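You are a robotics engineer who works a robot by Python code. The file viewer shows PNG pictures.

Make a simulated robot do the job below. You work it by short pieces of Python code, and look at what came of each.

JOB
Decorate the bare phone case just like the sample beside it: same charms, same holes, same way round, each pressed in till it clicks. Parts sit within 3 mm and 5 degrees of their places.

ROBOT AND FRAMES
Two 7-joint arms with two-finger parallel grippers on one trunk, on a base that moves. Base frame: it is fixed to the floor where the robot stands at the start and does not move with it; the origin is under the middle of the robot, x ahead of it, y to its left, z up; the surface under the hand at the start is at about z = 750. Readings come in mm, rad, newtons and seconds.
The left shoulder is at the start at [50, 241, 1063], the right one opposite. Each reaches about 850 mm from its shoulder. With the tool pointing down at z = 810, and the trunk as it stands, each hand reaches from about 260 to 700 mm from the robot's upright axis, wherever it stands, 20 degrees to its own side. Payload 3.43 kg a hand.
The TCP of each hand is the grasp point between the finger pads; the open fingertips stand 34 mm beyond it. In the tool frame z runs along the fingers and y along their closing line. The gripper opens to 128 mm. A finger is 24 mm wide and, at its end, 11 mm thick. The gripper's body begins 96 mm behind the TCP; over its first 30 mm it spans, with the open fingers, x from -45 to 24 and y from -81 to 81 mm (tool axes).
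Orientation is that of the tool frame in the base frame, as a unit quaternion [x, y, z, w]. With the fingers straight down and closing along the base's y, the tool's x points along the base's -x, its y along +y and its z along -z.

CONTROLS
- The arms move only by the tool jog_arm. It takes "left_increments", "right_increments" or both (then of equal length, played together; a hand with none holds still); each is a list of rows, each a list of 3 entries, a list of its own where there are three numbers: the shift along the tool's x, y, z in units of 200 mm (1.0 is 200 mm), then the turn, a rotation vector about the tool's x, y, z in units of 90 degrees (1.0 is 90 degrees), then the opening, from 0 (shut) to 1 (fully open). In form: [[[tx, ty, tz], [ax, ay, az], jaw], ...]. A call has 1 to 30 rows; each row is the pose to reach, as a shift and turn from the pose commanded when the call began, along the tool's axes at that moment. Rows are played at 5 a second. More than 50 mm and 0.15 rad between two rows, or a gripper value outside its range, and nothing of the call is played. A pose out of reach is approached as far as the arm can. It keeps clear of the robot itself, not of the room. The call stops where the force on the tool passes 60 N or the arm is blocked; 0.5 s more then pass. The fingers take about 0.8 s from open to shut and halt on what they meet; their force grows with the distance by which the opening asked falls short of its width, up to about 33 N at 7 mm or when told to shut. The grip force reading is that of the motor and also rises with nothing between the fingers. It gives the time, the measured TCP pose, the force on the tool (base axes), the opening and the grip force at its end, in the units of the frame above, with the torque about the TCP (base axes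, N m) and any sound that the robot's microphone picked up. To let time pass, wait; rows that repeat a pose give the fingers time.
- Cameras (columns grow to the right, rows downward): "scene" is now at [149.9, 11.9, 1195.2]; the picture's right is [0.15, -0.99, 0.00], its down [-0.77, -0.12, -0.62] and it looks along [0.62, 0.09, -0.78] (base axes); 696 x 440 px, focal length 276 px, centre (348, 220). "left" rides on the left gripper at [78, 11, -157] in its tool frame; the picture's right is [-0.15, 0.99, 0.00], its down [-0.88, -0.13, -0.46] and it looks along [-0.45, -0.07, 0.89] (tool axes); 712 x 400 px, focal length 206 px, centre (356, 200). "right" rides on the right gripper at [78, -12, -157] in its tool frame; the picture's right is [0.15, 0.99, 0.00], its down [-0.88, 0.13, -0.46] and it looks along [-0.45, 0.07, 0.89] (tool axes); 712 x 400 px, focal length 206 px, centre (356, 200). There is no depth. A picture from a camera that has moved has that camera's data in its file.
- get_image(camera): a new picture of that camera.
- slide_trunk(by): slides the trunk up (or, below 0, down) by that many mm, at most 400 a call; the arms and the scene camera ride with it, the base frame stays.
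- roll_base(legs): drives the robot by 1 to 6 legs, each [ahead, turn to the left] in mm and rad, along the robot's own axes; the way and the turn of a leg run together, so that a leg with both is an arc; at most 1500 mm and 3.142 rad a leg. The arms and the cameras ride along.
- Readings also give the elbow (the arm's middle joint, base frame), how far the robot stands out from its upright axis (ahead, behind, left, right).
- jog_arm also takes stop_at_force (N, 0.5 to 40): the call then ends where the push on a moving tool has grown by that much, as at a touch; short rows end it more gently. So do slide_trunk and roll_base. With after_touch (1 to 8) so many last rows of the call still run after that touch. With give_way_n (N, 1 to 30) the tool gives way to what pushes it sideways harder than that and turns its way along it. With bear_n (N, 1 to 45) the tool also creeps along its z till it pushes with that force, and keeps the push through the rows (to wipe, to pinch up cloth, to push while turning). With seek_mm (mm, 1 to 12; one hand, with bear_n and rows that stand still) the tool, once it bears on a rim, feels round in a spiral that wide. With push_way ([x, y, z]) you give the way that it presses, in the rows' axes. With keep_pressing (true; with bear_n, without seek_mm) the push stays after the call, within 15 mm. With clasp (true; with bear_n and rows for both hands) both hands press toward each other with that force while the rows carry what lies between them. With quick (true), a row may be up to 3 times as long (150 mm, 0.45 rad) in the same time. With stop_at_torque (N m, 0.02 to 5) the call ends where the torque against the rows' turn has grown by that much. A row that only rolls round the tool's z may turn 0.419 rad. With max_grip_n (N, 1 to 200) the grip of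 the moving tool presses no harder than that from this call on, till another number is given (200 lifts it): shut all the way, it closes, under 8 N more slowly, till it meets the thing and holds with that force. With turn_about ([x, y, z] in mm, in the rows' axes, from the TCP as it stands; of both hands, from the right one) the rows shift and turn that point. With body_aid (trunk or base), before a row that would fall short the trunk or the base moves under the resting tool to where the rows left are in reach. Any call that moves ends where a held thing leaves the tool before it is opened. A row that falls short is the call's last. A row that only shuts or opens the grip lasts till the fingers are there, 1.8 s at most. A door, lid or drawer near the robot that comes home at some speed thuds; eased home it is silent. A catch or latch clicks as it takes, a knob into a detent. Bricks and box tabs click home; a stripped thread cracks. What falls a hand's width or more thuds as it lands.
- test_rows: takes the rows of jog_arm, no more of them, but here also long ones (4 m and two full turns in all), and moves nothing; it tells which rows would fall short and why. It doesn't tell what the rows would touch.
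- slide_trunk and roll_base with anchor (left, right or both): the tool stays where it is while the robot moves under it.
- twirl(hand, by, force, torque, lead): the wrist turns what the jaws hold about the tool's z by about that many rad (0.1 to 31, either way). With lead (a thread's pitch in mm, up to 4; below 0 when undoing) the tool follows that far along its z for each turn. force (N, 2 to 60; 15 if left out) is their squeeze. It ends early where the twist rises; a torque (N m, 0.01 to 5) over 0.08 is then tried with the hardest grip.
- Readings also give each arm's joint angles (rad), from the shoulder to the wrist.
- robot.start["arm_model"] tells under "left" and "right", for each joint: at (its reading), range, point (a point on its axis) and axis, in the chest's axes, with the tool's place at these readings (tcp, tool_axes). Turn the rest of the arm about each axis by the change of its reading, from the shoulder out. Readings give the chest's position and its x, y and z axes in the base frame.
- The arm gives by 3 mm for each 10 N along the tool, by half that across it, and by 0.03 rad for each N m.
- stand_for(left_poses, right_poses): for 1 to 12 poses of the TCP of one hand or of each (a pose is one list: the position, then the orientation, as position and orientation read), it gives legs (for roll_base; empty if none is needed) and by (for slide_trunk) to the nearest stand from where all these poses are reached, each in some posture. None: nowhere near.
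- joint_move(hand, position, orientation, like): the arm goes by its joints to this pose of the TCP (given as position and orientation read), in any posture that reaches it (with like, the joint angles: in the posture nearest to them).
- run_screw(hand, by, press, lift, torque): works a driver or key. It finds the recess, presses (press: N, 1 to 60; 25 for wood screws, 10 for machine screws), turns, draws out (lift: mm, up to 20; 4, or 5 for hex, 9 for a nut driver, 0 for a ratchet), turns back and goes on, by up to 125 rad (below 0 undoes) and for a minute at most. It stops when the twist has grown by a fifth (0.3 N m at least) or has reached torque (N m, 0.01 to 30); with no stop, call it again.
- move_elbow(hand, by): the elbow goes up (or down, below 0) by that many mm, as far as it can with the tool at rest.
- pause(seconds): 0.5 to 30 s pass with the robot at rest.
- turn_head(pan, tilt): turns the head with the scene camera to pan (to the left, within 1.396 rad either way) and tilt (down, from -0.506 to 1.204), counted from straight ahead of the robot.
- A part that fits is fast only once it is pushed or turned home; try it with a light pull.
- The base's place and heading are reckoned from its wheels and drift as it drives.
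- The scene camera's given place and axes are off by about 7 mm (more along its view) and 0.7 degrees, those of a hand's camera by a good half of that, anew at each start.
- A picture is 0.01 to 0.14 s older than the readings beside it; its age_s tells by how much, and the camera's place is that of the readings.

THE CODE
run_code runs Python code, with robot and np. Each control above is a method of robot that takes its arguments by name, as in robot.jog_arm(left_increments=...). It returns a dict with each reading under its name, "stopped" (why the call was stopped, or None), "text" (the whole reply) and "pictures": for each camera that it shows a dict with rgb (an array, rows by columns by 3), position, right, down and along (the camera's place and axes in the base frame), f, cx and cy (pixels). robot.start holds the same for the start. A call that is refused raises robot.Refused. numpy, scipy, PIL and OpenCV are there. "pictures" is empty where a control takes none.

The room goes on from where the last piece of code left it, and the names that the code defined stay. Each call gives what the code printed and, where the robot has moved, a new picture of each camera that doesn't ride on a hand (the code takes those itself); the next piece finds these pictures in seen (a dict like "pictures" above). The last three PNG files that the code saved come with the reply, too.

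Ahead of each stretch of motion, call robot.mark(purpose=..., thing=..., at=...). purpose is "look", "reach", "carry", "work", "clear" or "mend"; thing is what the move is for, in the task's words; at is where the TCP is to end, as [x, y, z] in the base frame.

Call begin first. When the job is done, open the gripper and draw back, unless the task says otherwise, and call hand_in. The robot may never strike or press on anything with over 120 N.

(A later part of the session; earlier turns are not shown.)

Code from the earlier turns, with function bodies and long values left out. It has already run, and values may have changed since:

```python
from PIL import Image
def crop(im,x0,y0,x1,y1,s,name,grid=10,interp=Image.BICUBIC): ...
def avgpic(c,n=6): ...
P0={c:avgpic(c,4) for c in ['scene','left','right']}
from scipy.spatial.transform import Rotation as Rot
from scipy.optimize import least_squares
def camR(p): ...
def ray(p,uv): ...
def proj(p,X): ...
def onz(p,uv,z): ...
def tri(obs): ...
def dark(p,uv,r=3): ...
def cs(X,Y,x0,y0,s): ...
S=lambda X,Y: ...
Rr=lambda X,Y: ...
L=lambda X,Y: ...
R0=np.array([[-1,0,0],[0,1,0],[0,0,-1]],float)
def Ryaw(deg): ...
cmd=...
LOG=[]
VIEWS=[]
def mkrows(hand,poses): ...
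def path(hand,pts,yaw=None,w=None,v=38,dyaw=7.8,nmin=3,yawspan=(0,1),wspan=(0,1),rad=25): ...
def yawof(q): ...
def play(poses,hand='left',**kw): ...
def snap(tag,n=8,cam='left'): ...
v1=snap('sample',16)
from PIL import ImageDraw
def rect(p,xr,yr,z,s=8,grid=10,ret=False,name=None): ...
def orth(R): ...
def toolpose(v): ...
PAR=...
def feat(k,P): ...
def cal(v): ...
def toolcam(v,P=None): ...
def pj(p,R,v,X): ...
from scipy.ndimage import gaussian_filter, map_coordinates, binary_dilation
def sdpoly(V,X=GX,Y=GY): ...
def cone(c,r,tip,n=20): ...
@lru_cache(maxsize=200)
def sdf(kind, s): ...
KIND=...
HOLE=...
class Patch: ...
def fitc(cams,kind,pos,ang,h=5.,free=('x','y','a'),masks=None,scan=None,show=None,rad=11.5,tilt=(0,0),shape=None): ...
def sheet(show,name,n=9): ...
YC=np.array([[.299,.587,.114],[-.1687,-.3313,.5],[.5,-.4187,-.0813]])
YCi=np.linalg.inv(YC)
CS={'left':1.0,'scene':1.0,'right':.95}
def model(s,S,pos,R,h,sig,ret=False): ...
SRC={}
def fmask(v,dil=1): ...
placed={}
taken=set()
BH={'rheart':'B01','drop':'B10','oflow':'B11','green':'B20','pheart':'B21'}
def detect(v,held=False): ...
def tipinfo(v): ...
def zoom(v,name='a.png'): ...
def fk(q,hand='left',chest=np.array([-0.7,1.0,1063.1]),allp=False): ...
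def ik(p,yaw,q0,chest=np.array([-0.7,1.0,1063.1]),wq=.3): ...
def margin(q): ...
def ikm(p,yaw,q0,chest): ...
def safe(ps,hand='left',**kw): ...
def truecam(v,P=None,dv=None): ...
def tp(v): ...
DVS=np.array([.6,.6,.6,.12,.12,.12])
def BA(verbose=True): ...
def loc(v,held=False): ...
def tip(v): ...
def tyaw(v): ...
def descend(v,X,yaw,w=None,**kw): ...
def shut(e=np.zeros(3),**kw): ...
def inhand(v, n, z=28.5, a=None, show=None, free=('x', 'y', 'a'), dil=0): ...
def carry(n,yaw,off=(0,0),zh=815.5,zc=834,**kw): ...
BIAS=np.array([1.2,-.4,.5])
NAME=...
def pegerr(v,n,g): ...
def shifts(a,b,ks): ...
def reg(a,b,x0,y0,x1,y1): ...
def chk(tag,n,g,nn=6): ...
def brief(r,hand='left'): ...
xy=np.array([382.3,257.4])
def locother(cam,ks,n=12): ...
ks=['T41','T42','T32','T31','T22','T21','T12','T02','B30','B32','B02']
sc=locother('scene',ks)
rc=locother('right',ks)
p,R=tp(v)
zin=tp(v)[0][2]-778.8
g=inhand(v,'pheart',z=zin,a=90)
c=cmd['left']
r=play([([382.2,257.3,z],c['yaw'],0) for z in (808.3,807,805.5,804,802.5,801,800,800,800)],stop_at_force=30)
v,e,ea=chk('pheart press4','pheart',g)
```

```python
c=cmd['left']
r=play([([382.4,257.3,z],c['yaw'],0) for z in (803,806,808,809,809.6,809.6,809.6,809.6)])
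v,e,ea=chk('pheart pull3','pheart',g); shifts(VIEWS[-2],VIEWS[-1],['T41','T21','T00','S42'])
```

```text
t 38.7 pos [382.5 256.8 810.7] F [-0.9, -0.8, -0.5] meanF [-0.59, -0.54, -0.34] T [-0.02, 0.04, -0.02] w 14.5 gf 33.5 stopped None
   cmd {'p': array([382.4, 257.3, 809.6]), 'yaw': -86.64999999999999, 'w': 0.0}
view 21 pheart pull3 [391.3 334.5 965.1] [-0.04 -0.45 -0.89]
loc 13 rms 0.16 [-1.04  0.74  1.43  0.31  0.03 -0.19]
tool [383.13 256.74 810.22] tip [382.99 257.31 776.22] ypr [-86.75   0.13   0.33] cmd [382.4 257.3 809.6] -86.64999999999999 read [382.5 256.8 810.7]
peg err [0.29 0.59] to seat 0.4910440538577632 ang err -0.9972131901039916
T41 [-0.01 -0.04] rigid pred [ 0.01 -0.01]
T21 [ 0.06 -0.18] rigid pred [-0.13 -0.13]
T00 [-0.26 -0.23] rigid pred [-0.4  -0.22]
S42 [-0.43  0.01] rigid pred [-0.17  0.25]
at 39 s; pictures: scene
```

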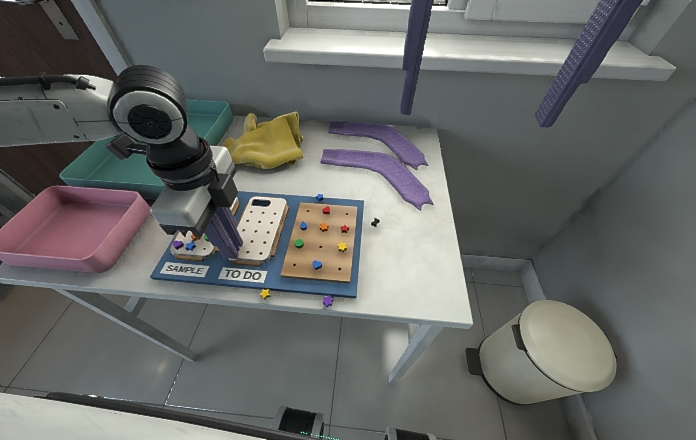

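```python
placed['pheart']=True
zm=757.5
print([onz(cal(u),np.array(uv),zm) for u,uv in [(v1,(230.5,252.7)),(v1,(446,216)),(v1,(444,45.2)),(v1,(146,118.5)),(VIEWS[4],(259,182))]])
# optional extra background edges (world lines)
EDGES=[]
_old=Patch.__init__
def _init(s,c,ctr,h=5,rad=11.5,ss=3,mask=None,up=1):
    _old(s,c,ctr,h,rad,ss,mask,up); s.ex=[]
    if ctr[2]>700:
        for a,b in EDGES:
            t=(a[2]-s.o[2])/s.D[...,2]; X=s.o+t[...,None]*s.D; n=np.cross(b-a,[0,0,1]); n/=np.linalg.norm(n); d=(X-a)@n
            if d.min()<0<d.max():
                for o in(-1.2,0,1.2): s.ex.append(np.clip(.5+(d-o)/1.2,0,1))
Patch.__init__=_init
def model(s,S,pos,R,h,sig,ret=False):
    o=(s.o-pos)@R; D=s.D@R
    def at(z):
        t=(z-o[2])/D[...,2]; return [(o[0]+t*D[...,0]+16)*5,(o[1]+t*D[...,1]+16)*5]
    zs=np.linspace(0,-h,9); co=[at(z) for z in zs]
    ins=[np.clip(.5-map_coordinates(S,c,order=1,mode='nearest')/s.eps,0,1) for c in co]; top=ins[0]; cum=top.copy()
    gx,gy=np.gradient(S,0.2); nx=np.zeros_like(top); ny=nx.copy()
    for k in range(1,9):
        new=np.maximum(cum,ins[k]); w=new-cum; cum=new
        nx+=w*map_coordinates(gx,co[k],order=1,mode='nearest'); ny+=w*map_coordinates(gy,co[k],order=1,mode='nearest')
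    Yall=s.img@YC.T; out=[]; ims=[]
    for ch,sg,wt in [([0],sig,1.),([1,2],np.sqrt(sig**2+CS[s.c['cam']]**2-.3),1.6)]:
        T=s.dn(top,sg); A=s.dn(cum,sg); bg=1-A
        B=np.stack([T,A-T,s.dn(nx,sg),s.dn(ny,sg),bg,bg*s.xx,bg*s.yy,bg*s.xx*s.yy,bg*s.xx**2,bg*s.yy**2]+[s.dn((1-cum)*x,sg) for x in s.ex],-1); N=B.shape[-1]
        Bm=B[s.m]; Y=Yall[s.m][:,ch]; reg=np.diag([0,0,.05,.05,0,.01,.01,.3,.3,.3]+[.05]*len(s.ex))+1e-6*np.eye(N)
        e=np.zeros(N); e[1]=1; e[0]=-.6; reg=reg+.05*np.outer(e,e)
        c=np.linalg.solve(Bm.T@Bm+reg,Bm.T@Y); ims.append(B@c)
        out+=[wt*(Bm@c-Y).ravel(),wt*(np.linalg.cholesky(reg).T@c).ravel()]
    if ret: return np.concatenate(ims,-1)@YCi.T
    return np.concatenate(out)
Patch.model=model
FR,FL,NL,NR=[onz(cal(v1),np.array(uv),zm) for uv in [(230.5,252.7),(446,216),(444,45.2),(146,118.5)]]
TE=[onz(cal(v1),np.array(uv),748) for uv in [(9.5,130.5),(500,0)]]; print(TE)
EDGES+=[(FR,FL),(NL,NR),tuple(TE)]
show=[]
for n,vi in [('bstar',[1,3,4]),('bow',[1,3]),('pflow',[1,2,3,4]),('ystar',[1,2,3,4])]:
    s=SRC[n]; cams=[cal(VIEWS[i]) for i in vi]+[cal(P0['scene'])]
    SRC[n]=fitc(cams,KIND[n],[s['x'],s['y'],s['z']+.7],s['a'],h=7.5,free=('x','y','z','a','tx','ty'),masks=[fmask(VIEWS[i],2) for i in vi]+[None],show=show); print(n,SRC[n])
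sheet(show,'a.png'); rect(cal(VIEWS[4]),(500,570),(100,170),771,s=10,name='b.png')
```

```text
[array([555.08,  44.37, 757.5 ]), array([535.49, 400.97, 757.5 ]), array([317.65, 387.38, 757.5 ]), array([339.35,  30.96, 757.5 ]), array([339.79,  31.84, 757.5 ])]
[array([ 327.01, -159.17,  748.  ]), array([286.49, 446.  , 748.  ])]
bstar {'x': 540.5, 'y': 135.59, 'z': 771.84, 'a': -35.97, 'h': 7.5, 'tx': -0.49, 'ty': 1.77, 'sig': 0.0, 's0': 8.62, 's1': 5.16, 'rms': 4.79}
bow {'x': 500.22, 'y': 12.85, 'z': 761.9, 'a': -111.89, 'h': 7.5, 'tx': 1.48, 'ty': 1.53, 'sig': 0.0, 's0': 5.94, 's1': 7.77, 's2': 2.8, 'rms': 5.92}
pflow {'x': 322.98, 'y': 74.1, 'z': 762.13, 'a': -1.42, 'h': 7.5, 'tx': 0.2, 'ty': 0.72, 'sig': 0.0, 's0': 6.15, 's1': 2.35, 'rms': 6.15}
ystar {'x': 318.61, 'y': 179.14, 'z': 762.26, 'a': -27.53, 'h': 7.5, 'tx': -0.33, 'ty': -0.07, 'sig': 0.0, 's0': 8.62, 's1': 5.16, 'rms': 4.64}
at 39 s; pictures: a.png, b.png
```

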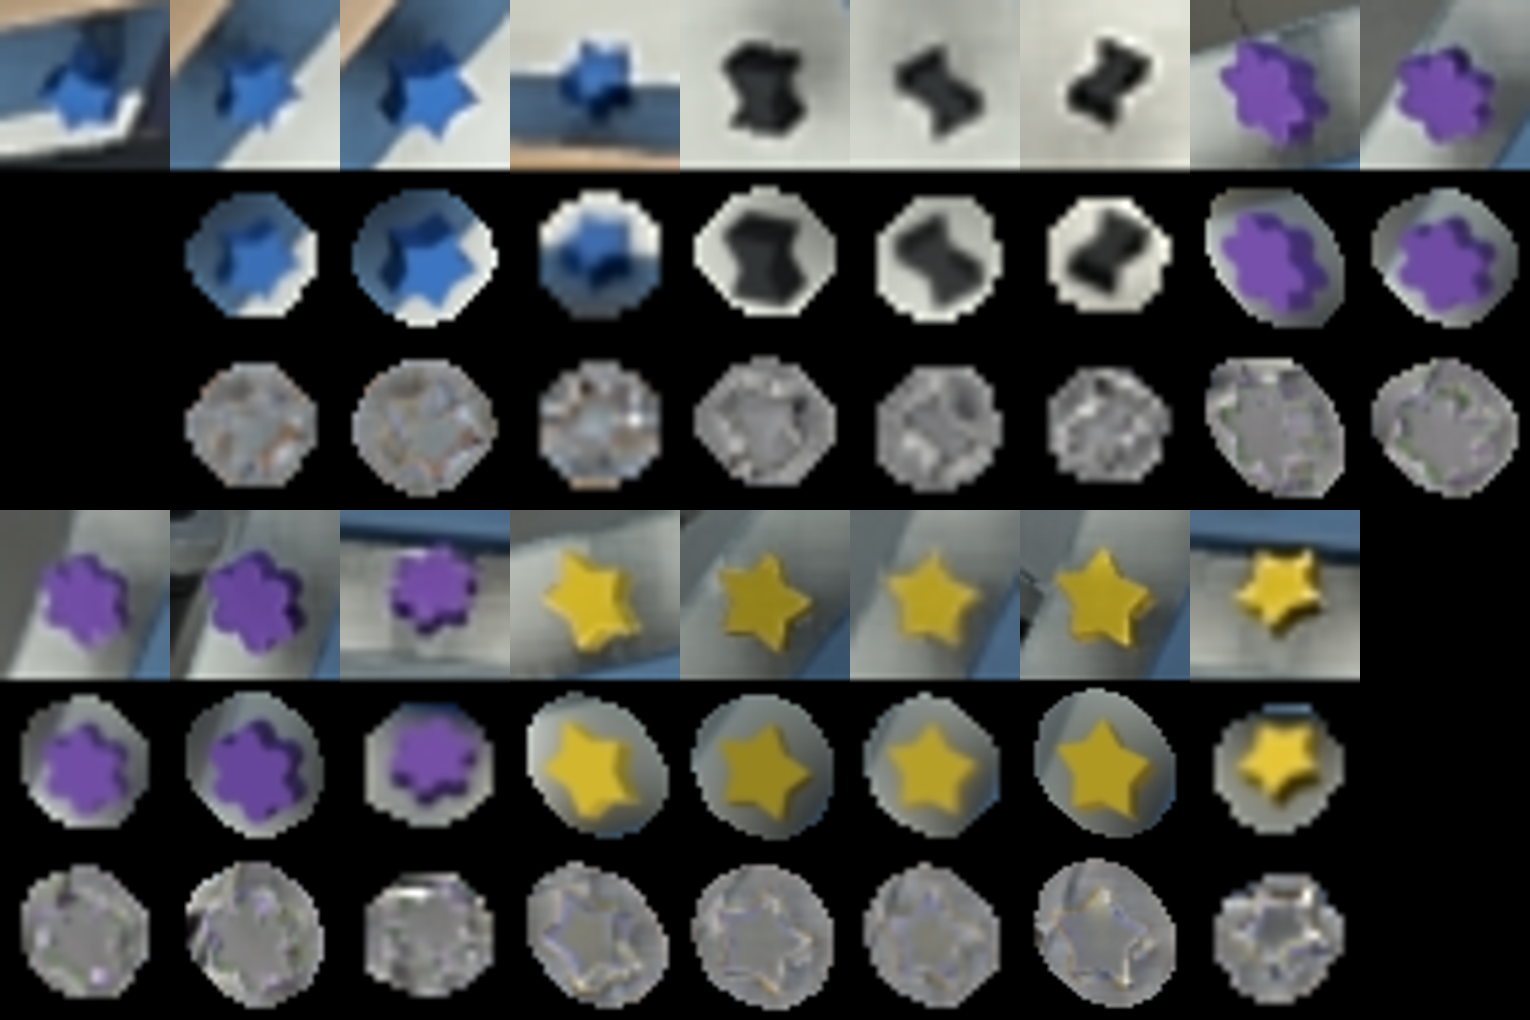

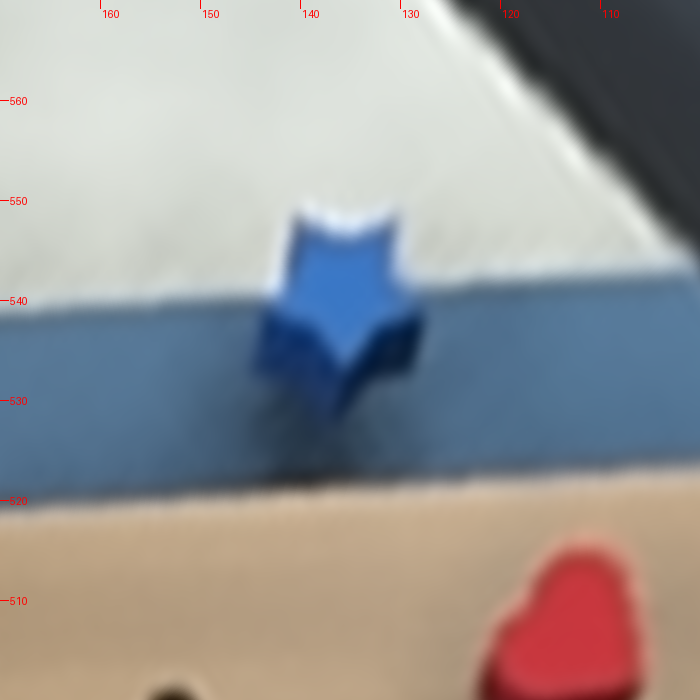

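```python
GZ=31.7
def release_and_reach(prev,n,X,yaw,dz=-1.0,wrel=21,w=24,zc=836,hov=13):
    c=cmd['left']; p=c['p']+[0,0,dz]
    robot.mark(purpose='clear',thing=NAME[prev],at=[float(x) for x in p])
    play(([(p,c['yaw'],0)] if dz else [])+[(p,c['yaw'],wrel)])
    robot.mark(purpose='reach',thing=NAME[n],at=[float(X[0]),float(X[1]),float(X[2]+GZ)])
    g=np.array(X)+[0,0,GZ+hov]-BIAS
    return safe(path('left',[[p[0],p[1],zc],[g[0],g[1],zc],g],yaw=yaw,w=w,v=26,yawspan=(.2,.88),wspan=(.25,.5),rad=16))
BIAS=np.array([.6,-.4,1.0])
s=SRC['bstar']
r=release_and_reach('pheart','bstar',[s['x']+.6,s['y']+.5,s['z']],-54)
v=snap('bstar hover',10); loc(v); v['skip']=True; tipinfo(v); print(v['obs'].keys())
show=[]; f=fitc([cal(v)],'star',[s['x'],s['y'],s['z']],36,h=7.5,masks=[fmask(v,2)],show=show); print(f)
print(fitc([cal(v),cal(VIEWS[4]),cal(VIEWS[3])],'star',[s['x'],s['y'],s['z']],36,h=7.5,free=('x','y','z','a'),masks=[fmask(v,2),None,None]))
zoom(v); sheet(show,'b.png'); Image.fromarray(v['rgb']).save('c.png')
```

```text
t 39.6 pos [382.5 257.2 810. ] F [0.3, -0.3, 0.1] meanF None T [0.01, 0.02, -0.02] w 21.4 gf 0.0 stopped None
   cmd {'p': array([382.4, 257.3, 808.6]), 'yaw': -86.64999999999999, 'w': 21.0}
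t 42.3 pos [541.  136.1 815.4] F [0.8, -0.6, 0.4] meanF None T [0.01, -0.01, 0.03] w 24.2 gf 0.0 stopped None
   cmd {'p': array([540.5 , 136.49, 815.54]), 'yaw': -54.0, 'w': 24.0}
view 22 bstar hover [503.9 206.3 970.6] [ 0.21 -0.41 -0.89]
loc 10 rms 0.09 [ 0.73 -0.51  0.84  0.   -0.04  0.11]
tool [540.96 135.38 815.33] tip [540.72 135.57 781.33] ypr [-53.97  -0.02  -0.16] cmd [540.5  136.49 815.54] -54.0 read [541.  136.1 815.4]
dict_keys(['T01', 'T02', 'T11', 'T12', 'T22', 'T32', 'B00', 'B21', 'B30', 'B32'])
{'x': 540.49, 'y': 135.53, 'z': 771.84, 'a': 36.0, 'h': 7.5, 'tx': 0.0, 'ty': 0.0, 'sig': 0.0, 's0': 8.62, 's1': 5.16, 'rms': 3.65}
{'x': 540.41, 'y': 135.57, 'z': 771.89, 'a': 35.93, 'h': 7.5, 'tx': 0.0, 'ty': 0.0, 'sig': 0.0, 's0': 8.62, 's1': 5.16, 'rms': 4.07}
at 42 s; pictures: scene, a.png, b.png, c.png
```

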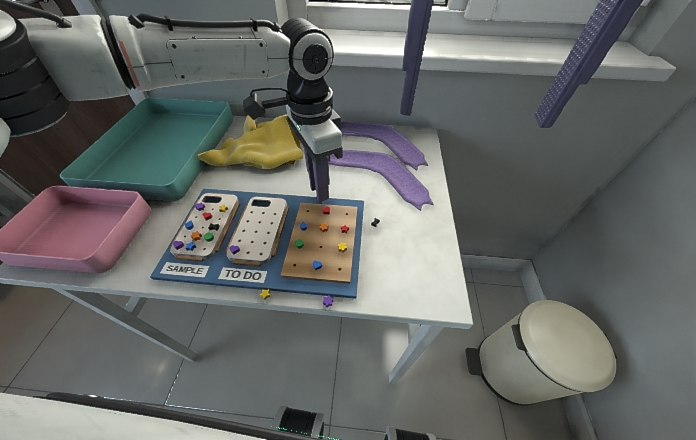

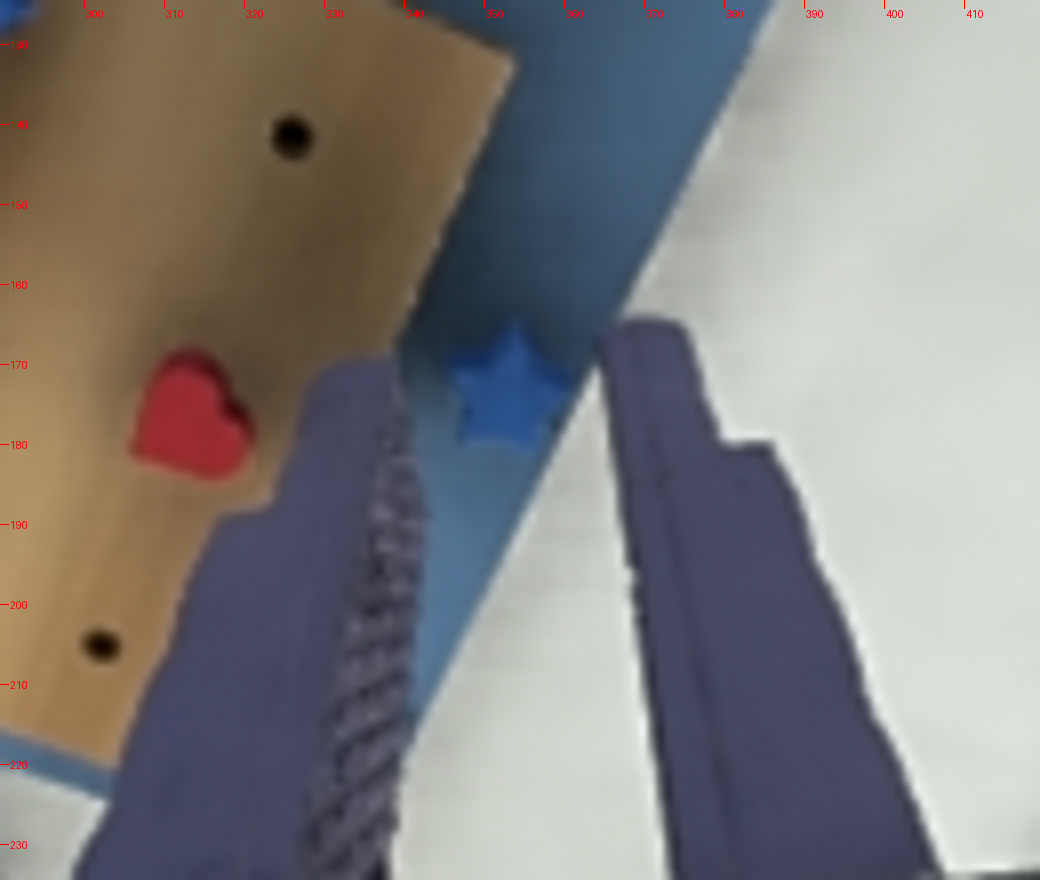

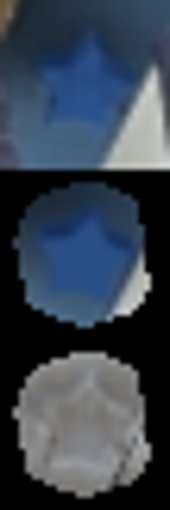

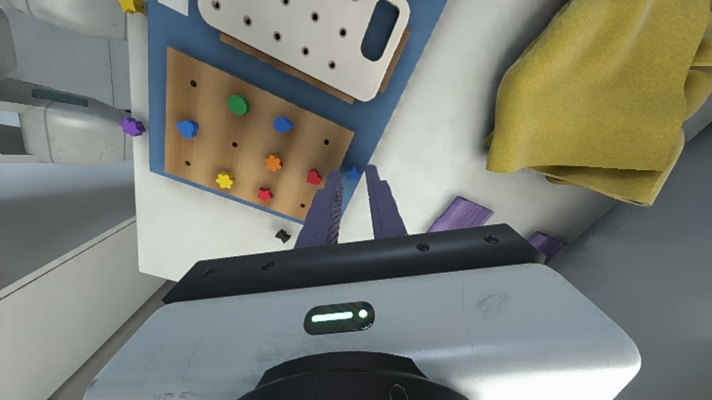

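```python
def pick(v,n,X,yaw,a_in):
    # X: centre of grip at the charm's top face
    c=cmd['left']; T=np.array(X)+[0,0,GZ-34]; d=T-tip(v); dy=(yaw-tyaw(v)+180)%360-180; print('delta',d,dy); d[:2]*=.7
    r=safe(path('left',[c['p']+[d[0],d[1],d[2]*.4],c['p']+d],yaw=c['yaw']+dy,v=4,nmin=3,yawspan=(0,.6)),stop_at_force=6)
    v=snap(n+' down',6); loc(v); v['skip']=True; e=tip(v)-T; print('err at grip',e)
    if r['stopped'] or np.abs(e[:2]).max()>2.2 or abs(e[2])>1.6: zoom(v); raise RuntimeError('check')
    ec=np.where(np.abs(e)>.7,e*.6,0); c=cmd['left']
    r=shut(ec) if ec.any() else play([(c['p'],c['yaw'],0)])
    v=snap(n+' grip',8); loc(v); v['skip']=True; tipinfo(v)
    zin=tp(v)[0][2]-X[2]; show=[]; g=inhand(v,n,z=zin,a=a_in,show=show); print(g); zoom(v); sheet(show,'b.png')
    return v,g
v,g=pick(v,'bstar',[541.1,136.0,771.9],-54,90)
```

```text
delta [  0.38   0.43 -11.73] -0.029118736910049847
t 43.5 pos [542.3 136.4 806. ] F [1.0, -0.9, 0.0] meanF None T [0.0, -0.01, 0.01] w 24.2 gf 0.0 stopped None
   cmd {'p': array([540.77, 136.79, 803.81]), 'yaw': -54.02911873691005, 'w': 24.0}
view 23 bstar down [505.4 207.  960.6] [ 0.21 -0.41 -0.89]
loc 10 rms 0.11 [-0.32 -0.29  0.68  0.01 -0.07 -0.05]
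err at grip [0.31 0.8  1.51]
t 44.1 pos [540.3 136.7 803.5] F [-0.3, -0.2, 0.9] meanF None T [-0.01, 0.01, 0.0] w 15.2 gf 32.9 stopped None
   cmd {'p': array([540.77, 136.31, 802.91]), 'yaw': -54.02911873691005, 'w': 0.0}
view 24 bstar grip [505.8 206.8 960.2] [ 0.22 -0.41 -0.89]
loc 10 rms 0.12 [-2.35 -0.31  0.19  0.01  0.01 -0.03]
tool [540.67 136.45 804.32] tip [540.57 136.71 770.32] ypr [-54.06  -0.27  -0.04] cmd [540.77 136.31 802.91] -54.02911873691005 read [540.3 136.7 803.5]
{'x': 0.35, 'y': -0.57, 'z': -32.42, 'a': 89.34, 'h': 7.3, 'tx': 0.0, 'ty': 0.0, 'sig': 0.0, 's0': 8.62, 's1': 5.16, 'rms': 5.19}
at 44 s; pictures: scene, a.png, b.png
```

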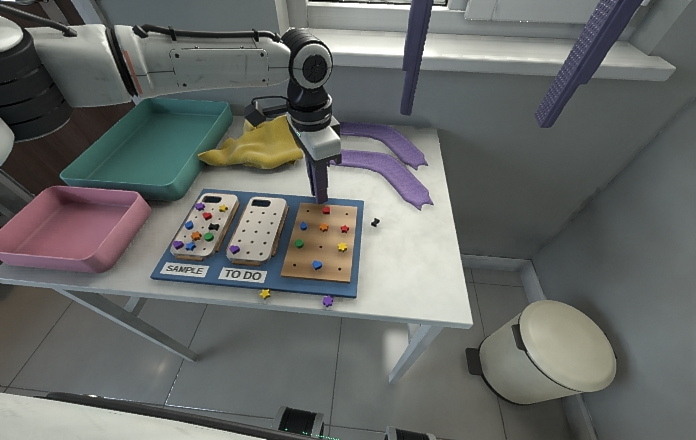

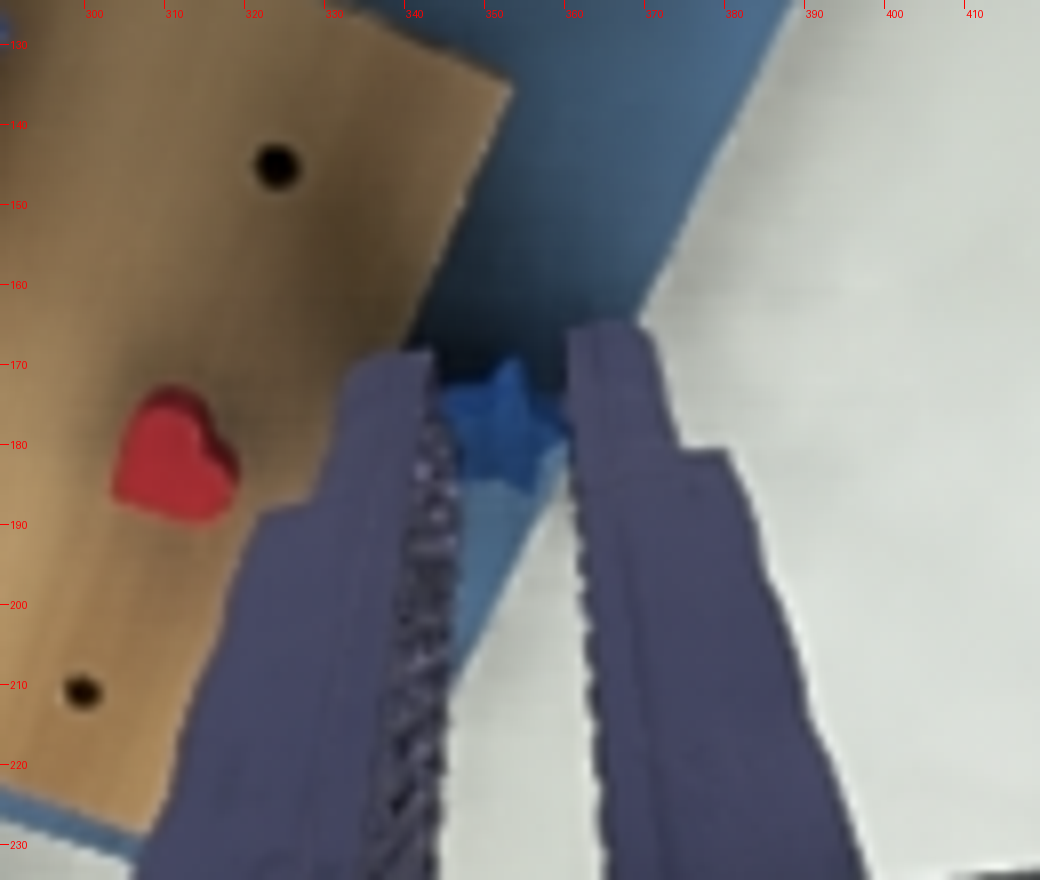

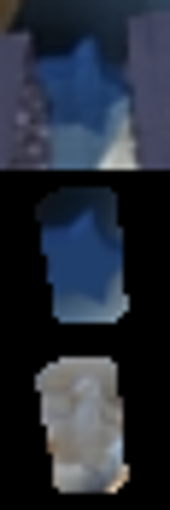

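```python
CASE=np.zeros(3); feat0=feat
def feat(k,P=None,cs=None):
    P=P or PAR; X=feat0(k,P)
    if k[0]=='T':
        cs=CASE if cs is None else cs; c=P['T'][:3]; X=c+Rot.from_euler('z',cs[2],degrees=True).apply(X-c)+[cs[0],cs[1],0]
    return X
DVS=np.array([1.,1.,1.,.1,.1,.1])
def loc(v,held=False):
    v['dv']=np.zeros(6); v['skip']=True; x=np.r_[v['dv'],CASE]; c0=CASE.copy()
    for it in range(2):
        detect(v,held); ks=list(v['obs'])
        if not ks: print('no holes'); return
        U=np.array([v['obs'][k] for k in ks])
        s=least_squares(lambda d:np.r_[((pj(*truecam(v,PAR,d[:6]),v,np.array([feat(k,PAR,d[6:]) for k in ks]))-U)/.1).ravel(),d[:6]/DVS,(d[6:]-c0)/[.3,.3,.3]],x,loss='soft_l1',f_scale=2); x=s.x; v['dv']=x[:6]; CASE[:]=x[6:]
    v['case']=CASE.copy(); print('loc',''.join(k[0] for k in ks),'rms',round(float(np.sqrt((s.fun[:-9]**2).mean())*.1),2),v['dv'],'case',CASE)
PER={'round':1,'star':72,'flower':60,'bow':180,'heart':360,'drop':360}
def pegerr(v,n,g):
    p,R=tp(v); X=p+R@R0.T@[g['x'],g['y'],g['z']-10]; H=feat('T'+HOLE[n],PAR); e=X-H; ea=tyaw(v)+g['a']-PAR['T'][3]-CASE[2]
    per=PER[KIND[n]]; ea=(ea+per/2)%per-per/2; e[2]+=2.15
    print('peg err',e[:2],'to seat',round(e[2],2),'ang err',round(ea,2)); return e,ea
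def carry(n,yaw,g,zc=842,**kw):
    c=cmd['left']; H=feat('T'+HOLE[n],PAR); o=Rot.from_euler('z',yaw,degrees=True).apply([g['x'],g['y'],0]); G_=H-o-BIAS
    zs=H[2]+7.85-g['z']
    robot.mark(purpose='carry',thing=NAME[n],at=[float(H[0]),float(H[1]),float(zs)])
    ps=path('left',[[c['p'][0],c['p'][1],zc],[G_[0],G_[1],zc],[G_[0],G_[1],zs+10-BIAS[2]]],yaw=yaw,v=24,yawspan=(.15,.88),rad=16)
    taken.add(n); r=safe(ps,**kw)
    v=snap(n+' over',10); loc(v,True); tipinfo(v)
    show=[]; g2=inhand(v,n,z=-g['z'],a=g['a'],show=show); print(g2); e,ea=pegerr(v,n,g2); zoom(v); sheet(show,'b.png')
    return v,g2,e,ea
BIAS=np.array([.3,-.2,1.1])
v,g,e,ea=carry('bstar',3.53-90,g)
print(fitc([cal(v)],'heart',feat('T40')+[0,0,8],3.5,h=7.3,masks=[fmask(v,2)]),feat('T40'))
```

```text
t 47.0 pos [384.  234.4 818.9] F [0.6, -0.2, 0.1] meanF None T [0.01, 0.05, 0.0] w 15.2 gf 32.9 stopped None
   cmd {'p': array([384.59, 232.84, 818.95]), 'yaw': -86.47, 'w': 0.0}
view 25 bstar over [391.9 312.3 976.1] [-0.04 -0.45 -0.89]
loc TTTTTTTTTSSSSS rms 0.04 [ 0.11 -0.5  -0.59 -0.03  0.01  0.  ] case [ 0.32  0.13 -0.12]
tool [384.3  233.37 819.19] tip [384.07 233.76 785.19] ypr [-86.62   0.29   0.01] cmd [384.59 232.84 818.95] -86.47 read [384.  234.4 818.9]
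{'x': 0.04, 'y': -0.74, 'z': -32.42, 'a': 89.03, 'h': 7.3, 'tx': 0.0, 'ty': 0.0, 'sig': 0.0, 's0': 8.62, 's1': 5.16, 'rms': 6.17}
peg err [-1.31  0.82] to seat 9.15 ang err -1.01
{'x': 383.18, 'y': 256.31, 'z': 777.78, 'a': 3.02, 'h': 7.3, 'tx': 0.0, 'ty': 0.0, 'sig': 0.0, 's0': 2.78, 's1': 3.5, 's2': 4.77, 's3': 7.43, 'rms': 4.57} [383.23 256.44 769.78]
at 47 s; pictures: scene, a.png, b.png
```

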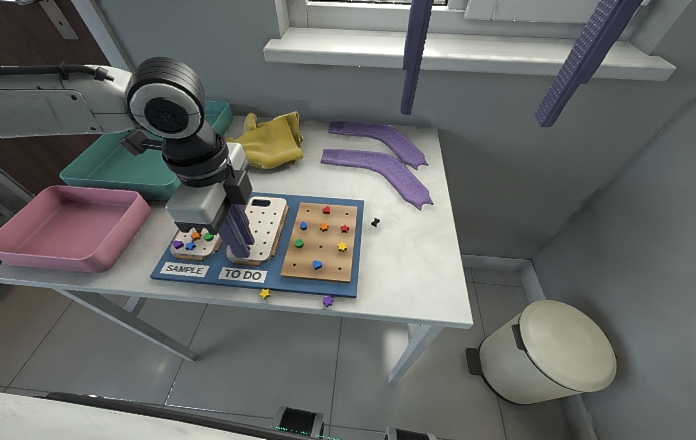

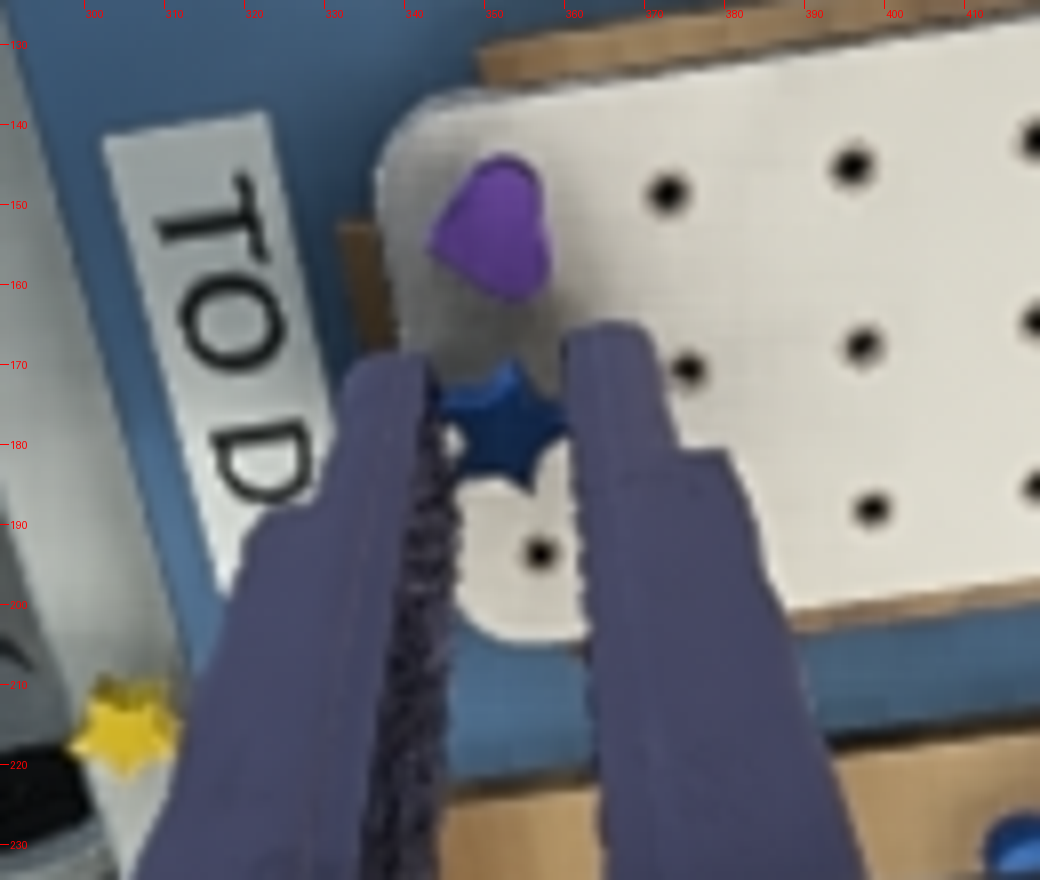

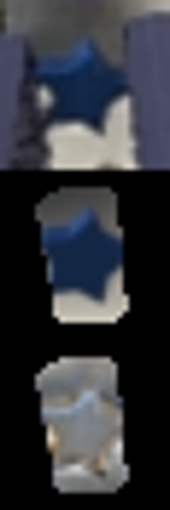

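```python
def insert(n,g,e,ea,gain=.8):
    c=cmd['left']; d=np.array([-e[0]*gain,-e[1]*gain,-(e[2]-.4)])
    r=safe(path('left',[c['p']+[d[0],d[1],-2.5],c['p']+d],yaw=c['yaw']-ea*.6,v=2.4,yawspan=(0,.5),rad=2),stop_at_force=8)
    v,e,ea=chk(n+' in',n,g)
    if r['stopped'] or e[2]>3: zoom(v); raise RuntimeError('not in')
    return v,e,ea
def press(n,g,e,depth=8.5):
    c=cmd['left']; H=feat('T'+HOLE[n]); robot.mark(purpose='work',thing=NAME[n],at=[float(H[0]),float(H[1]),float(H[2]+7.85-g['z'])])
    F=np.array(LOG[-1]['left_contact_force']); p0=c['p'].copy(); p0[:2]-=.4*e[:2]
    z0=c['p'][2]-e[2]+max(0,F[2])/2.4   # commanded height at which it just sits
    zs=np.linspace(c['p'][2],z0-depth,6)[1:]
    r=play([([p0[0]-.05*(z0-z),p0[1],z],c['yaw'],0) for z in list(zs)+[zs[-1]]],stop_at_force=30)
    v,e,ea=chk(n+' press',n,g); zoom(v)
    heard=any('snap' in q['text'] for q in LOG[-2:]); print('SNAP',heard)
    return v,heard,np.r_[p0[:2],z0]
def pull(n,g,p0,ks,up=1.6):
    c=cmd['left']; va=VIEWS[-1]
    r=play([([p0[0],p0[1],p0[2]+z],c['yaw'],0) for z in (-4.5,-1,up*.6,up,up)])
    cs=CASE.copy(); v=snap(n+' pull',8); loc(v,True); CASE[:]=cs
    for k in ks:
        u=dark(va,proj(cal(va),feat(k)),3); print(k,dark(v,u,3)-u,end='; ')
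    print(); return v
v,e,ea=insert('bstar',g,e,ea)
v,heard,p0=press('bstar',g,e)
if heard: v=pull('bstar',g,p0,['T42','T30','T21','S42','S12'])
```

```text
t 48.2 pos [386.2 232.4 811.8] F [0.3, -0.1, -0.3] meanF None T [0.01, -0.01, -0.01] w 15.2 gf 33.6 stopped None
   cmd {'p': array([385.63, 232.18, 810.2 ]), 'yaw': -85.86609040799972, 'w': 0.0}
view 26 bstar in [391.9 311.3 966.3] [-0.04 -0.45 -0.89]
loc TTTTTTTTTSSSSS rms 0.06 [ 0.69 -0.18  1.33  0.02 -0.    0.04] case [0.34 0.16 0.  ]
tool [385.81 232.5  811.36] tip [385.62 232.88 777.36] ypr [-86.06   0.2    0.01] cmd [385.63 232.18 810.2 ] -85.86609040799972 read [386.2 232.4 811.8]
peg err [0.24 0.01] to seat 1.32 ang err -0.57
t 49.6 pos [384.9 233.3 808.9] F [-2.6, 3.2, 19.0] meanF None T [0.08, 0.1, 0.0] w 15.2 gf 33.1 stopped None
   >> heard: snap
   cmd {'p': array([385.11, 232.18, 800.38]), 'yaw': -85.86609040799972, 'w': 0.0}
view 27 bstar press [392. 311. 966.] [-0.04 -0.45 -0.89]
loc TTTTTTTTTSSSSS rms 0.04 [-0.1  -0.62  0.4  -0.03 -0.   -0.01] case [ 0.47 -0.07  0.04]
tool [385.58 232.35 809.82] tip [385.49 232.83 775.82] ypr [-86.06   0.05   0.18] cmd [385.11 232.18 800.38] -85.86609040799972 read [384.9 233.3 808.9]
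peg err [-0.01  0.25] to seat -0.23 ang err -0.6
SNAP True
t 50.7 pos [385.9 232.4 810.7] F [-2.0, 1.7, -1.4] meanF None T [0.11, 0.02, 0.01] w 15.2 gf 33.3 stopped None
   cmd {'p': array([385.54, 232.18, 810.48]), 'yaw': -85.86609040799972, 'w': 0.0}
view 28 bstar pull [393.3 310.  966.8] [-0.04 -0.45 -0.89]
loc TTTTTTTTTSSSSS rms 0.07 [-0.24  0.13  0.33  0.02 -0.02  0.06] case [ 0.57 -0.59  0.18]
T42 [ 0.14 -0.2 ]; T30 [-0.01  0.04]; T21 [ 0.03 -0.03]; S42 [ 0.15 -0.45]; S12 [-0.04 -0.53];
at 51 s; pictures: scene, a.png
```

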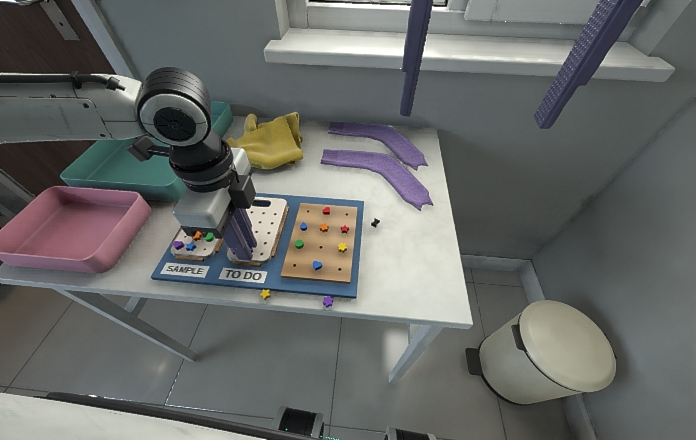

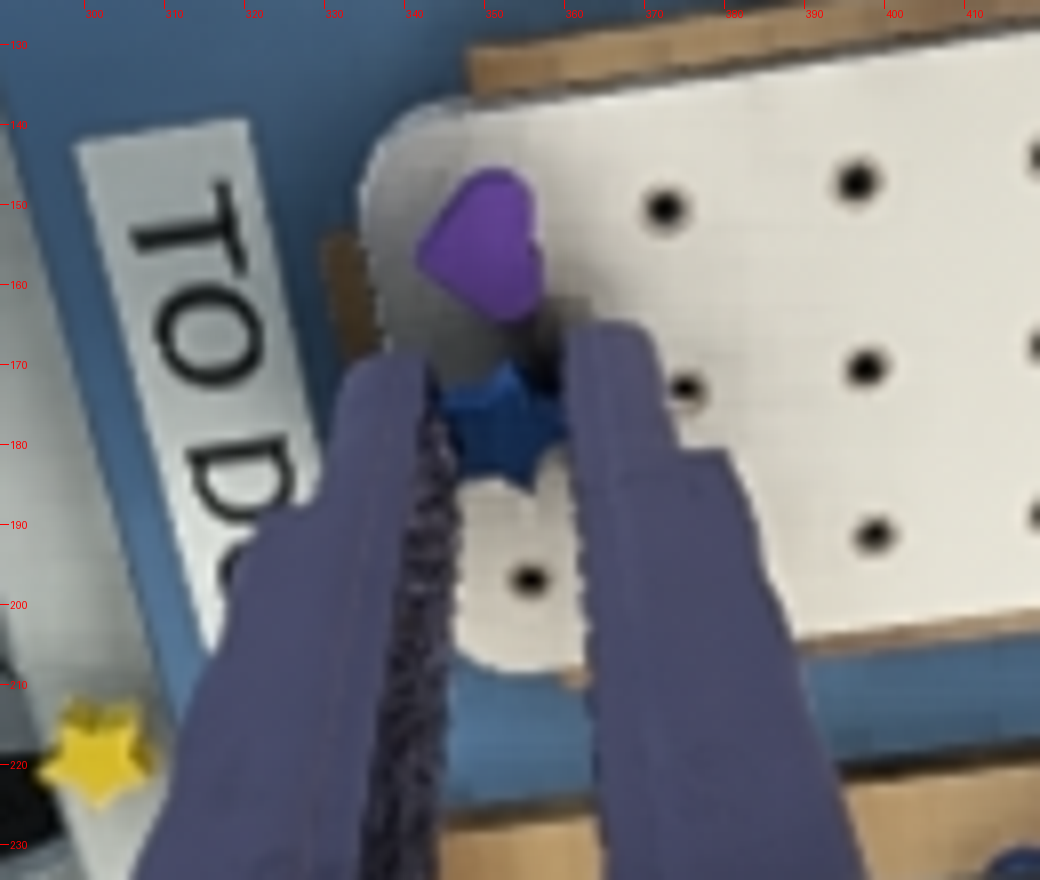

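```python
placed['bstar']=True
for n,vi in [('oflow',[2,22]),('drop',[4,22]),('rheart',[22,24]),('green',[4,22])]:
    SRC[n]=fitc([cal(VIEWS[i]) for i in vi],KIND[n],feat(BH[n])+[0,0,8.1],SRC[n]['a'],h=7.5,free=('x','y','z','a'),masks=[fmask(VIEWS[i],2) for i in vi]); print(n,SRC[n],feat(BH[n]))
def hover(n):
    s=SRC[n]; v=snap(n+' hover',10); loc(v); tipinfo(v); show=[]
    f=fitc([cal(v)],KIND[n],[s['x'],s['y'],s['z']],s['a'],h=7.5,masks=[fmask(v,2)],show=show); print(f); zoom(v,'c.png')
    if np.hypot(f['x']-s['x'],f['y']-s['y'])>1.5 or (KIND[n]!='round' and abs(f['a']-s['a'])>4): raise RuntimeError('charm not as expected')
    return v,f
s=SRC['oflow']
r=release_and_reach('bstar','oflow',[s['x'],s['y'],s['z']],s['a'])
v,f=hover('oflow')
GZ=31.4
v,g=pick(v,'oflow',[f['x'],f['y'],f['z']],(f['a']+s['a'])/2,0)
```

```text
oflow {'x': 462.08, 'y': 109.78, 'z': 774.16, 'a': -3.16, 'h': 7.5, 'tx': 0.0, 'ty': 0.0, 'sig': 0.0, 's0': 6.15, 's1': 2.35, 'rms': 4.05} [462.05 109.76 765.77]
drop {'x': 459.55, 'y': 149.83, 'z': 774.54, 'a': 18.95, 'h': 7.5, 'tx': 0.0, 'ty': 0.0, 'sig': 0.0, 's0': -2.0, 's1': 6.63, 's2': 9.1, 'rms': 2.68} [459.59 149.72 765.77]
rheart {'x': 503.82, 'y': 112.81, 'z': 775.05, 'a': 52.66, 'h': 7.5, 'tx': 0.0, 'ty': 0.0, 'sig': 0.0, 's0': 2.78, 's1': 3.5, 's2': 4.77, 's3': 7.43, 'rms': 2.24} [503.97 112.34 765.77]
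green {'x': 417.68, 'y': 147.09, 'z': 774.02, 'a': 48.67, 'h': 7.5, 'tx': 0.0, 'ty': 0.0, 'sig': 0.0, 's0': 7.78, 'rms': 2.45} [417.67 147.13 765.77]
t 51.8 pos [384.9 232.  812. ] F [0.3, 0.0, -0.2] meanF None T [-0.02, -0.03, 0.0] w 21.0 gf 0.1 stopped None
   cmd {'p': array([385.54, 232.18, 809.48]), 'yaw': -85.86609040799972, 'w': 21.0}
t 55.6 pos [460.9 108.9 817.1] F [0.3, -0.2, -0.1] meanF None T [0.01, -0.03, -0.02] w 24.4 gf 0.1 stopped None
   cmd {'p': array([461.78, 109.98, 817.76]), 'yaw': -3.1599999999999966, 'w': 24.0}
view 29 oflow hover [386.3 124.9 976.3] [ 0.44 -0.09 -0.89]
loc TTTTTTTTTTTTTSSSSSSBBB rms 0.06 [-0.34 -0.76 -0.43  0.05  0.    0.15] case [ 0.3  -0.23  0.04]
tool [462.31 108.2  819.14] tip [461.73 108.22 785.14] ypr [-3.11  0.32  0.07] cmd [461.78 109.98 817.76] -3.1599999999999966 read [460.9 108.9 817.1]
{'x': 462.12, 'y': 109.91, 'z': 774.16, 'a': -1.82, 'h': 7.5, 'tx': 0.0, 'ty': 0.0, 'sig': 0.0, 's0': 6.15, 's1': 2.35, 'rms': 3.99}
delta [  0.39   1.69 -13.58] 0.6232250288030912
t 56.9 pos [461.5 111.3 803.6] F [-0.5, -1.0, -0.1] meanF None T [-0.03, -0.04, 0.01] w 24.4 gf 0.0 stopped None
   cmd {'p': array([462.05, 111.16, 804.18]), 'yaw': -2.5367749711969054, 'w': 24.0}
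view 30 oflow down [385.5 126.4 962.7] [ 0.44 -0.09 -0.89]
loc TTTTTTTTTTTTTSSSSSSBBB rms 0.06 [ 0.77 -0.66 -1.14  0.03 -0.04 -0.01] case [ 0.3  -0.21  0.07]
err at grip [ 0.28  0.73 -0.67]
t 57.9 pos [462.7 110.9 806.5] F [0.3, -0.4, -0.2] meanF None T [0.03, -0.01, 0.01] w 14.9 gf 33.2 stopped None
   cmd {'p': array([462.05, 110.72, 804.18]), 'yaw': -2.5367749711969054, 'w': 0.0}
view 31 oflow grip [385.7 126.2 961.9] [ 0.45 -0.09 -0.89]
loc TTTTTTTTTTTTTSSSSSSBBB rms 0.06 [-0.86 -1.3   0.15 -0.04 -0.05  0.04] case [ 0.35 -0.13  0.12]
tool [462.81 109.93 806.03] tip [462.59 109.94 772.02] ypr [-2.66 -0.27  0.05] cmd [462.05 110.72 804.18] -2.5367749711969054 read [462.7 110.9 806.5]
{'x': -0.72, 'y': 0.08, 'z': -31.87, 'a': 1.2, 'h': 7.3, 'tx': 0.0, 'ty': 0.0, 'sig': 0.0, 's0': 6.15, 's1': 2.35, 'rms': 5.08}
at 58 s; pictures: scene, c.png, a.png, b.png
```

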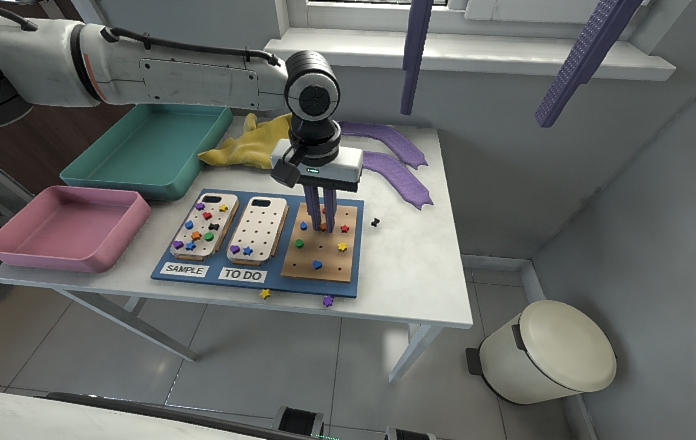

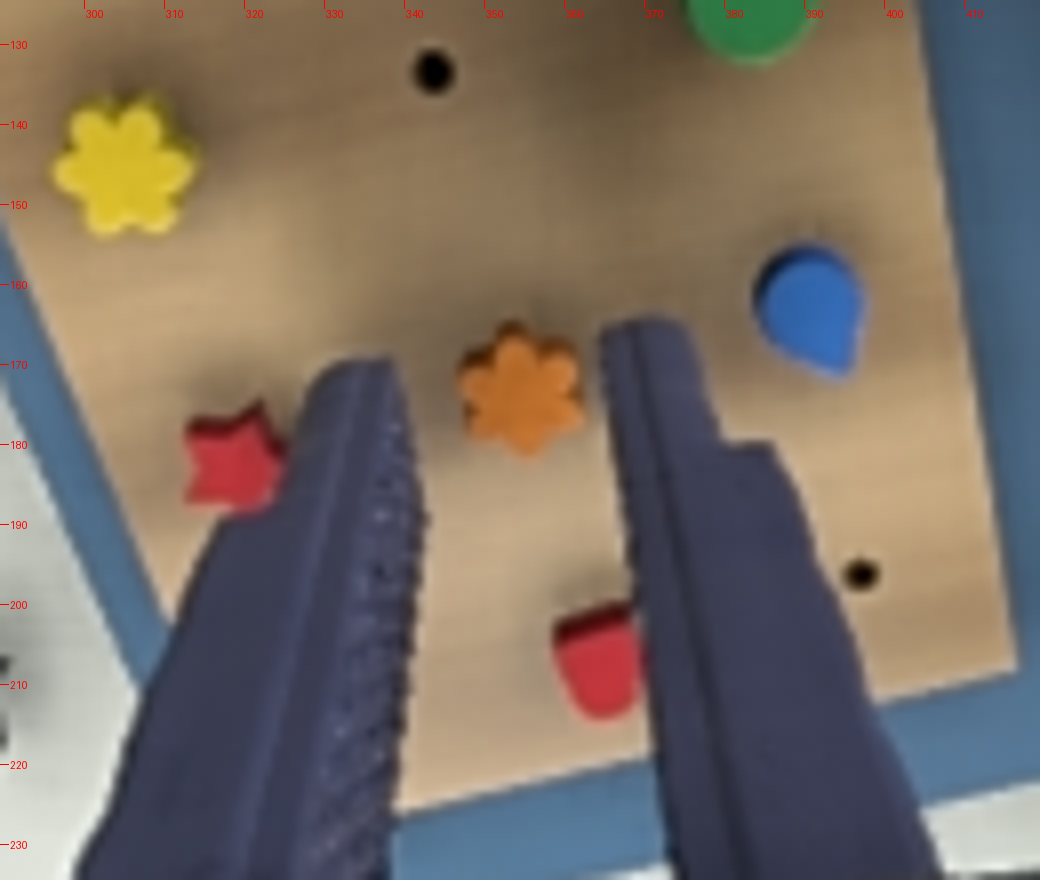

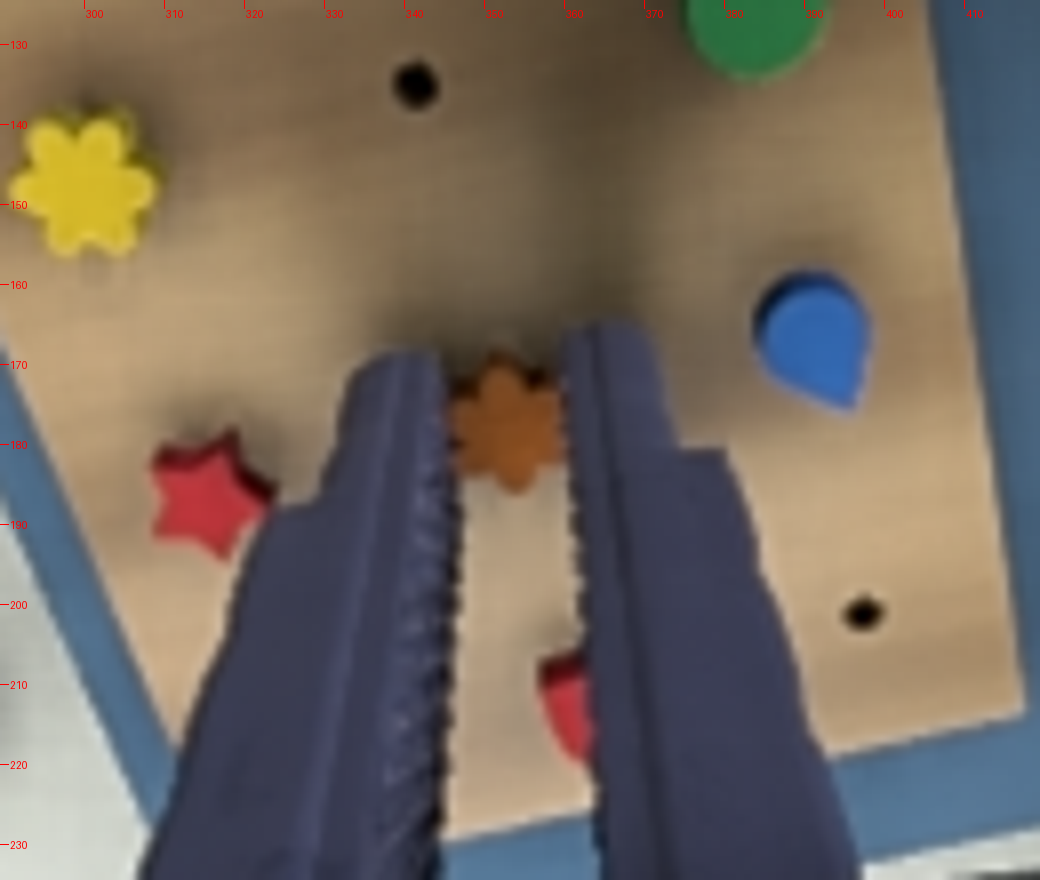

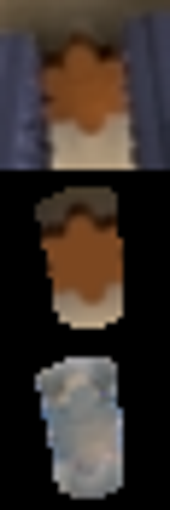

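```python
v,g,e,ea=carry('oflow',3.2,g)
def chkplaced(v,ns):
    for n in ns:
        H=feat('T'+HOLE[n]); f=fitc([cal(v)],KIND[n],H+[0,0,7.9],3.5,h=7.5,masks=[fmask(v,2)]); print(n,'off',np.array([f['x'],f['y']])-H[:2],'ang',round(f['a']-PAR['T'][3]-CASE[2],2),'rms',f['rms'])
chkplaced(v,placed)
```

```text
t 60.3 pos [407.5 235.  819.7] F [0.5, 0.4, -0.5] meanF None T [-0.03, -0.02, 0.02] w 14.9 gf 33.6 stopped None
   cmd {'p': array([408.58, 233.68, 818.4 ]), 'yaw': 3.2, 'w': 0.0}
view 32 oflow over [330.6 242.4 974.8] [ 0.45 -0.04 -0.89]
loc TSSSSSSBBBB rms 0.07 [ 0.02 -0.93  0.45  0.09  0.    0.05] case [ 0.42 -0.04  0.08]
tool [409.03 233.89 818.92] tip [408.63 233.79 784.92] ypr [ 3.26  0.04 -0.06] cmd [408.58 233.68 818.4 ] 3.2 read [407.5 235.  819.7]
{'x': -0.91, 'y': -0.03, 'z': -31.87, 'a': 0.6, 'h': 7.3, 'tx': 0.0, 'ty': 0.0, 'sig': 0.0, 's0': 6.15, 's1': 2.35, 'rms': 5.33}
peg err [-0.13  0.14] to seat 9.42 ang err 0.25
pheart off [ 0.15 -0.21] ang 1.18 rms 3.06
bstar off [ 0.22 -0.07] ang 0.74 rms 3.79
at 60 s; pictures: scene, a.png, b.png
```

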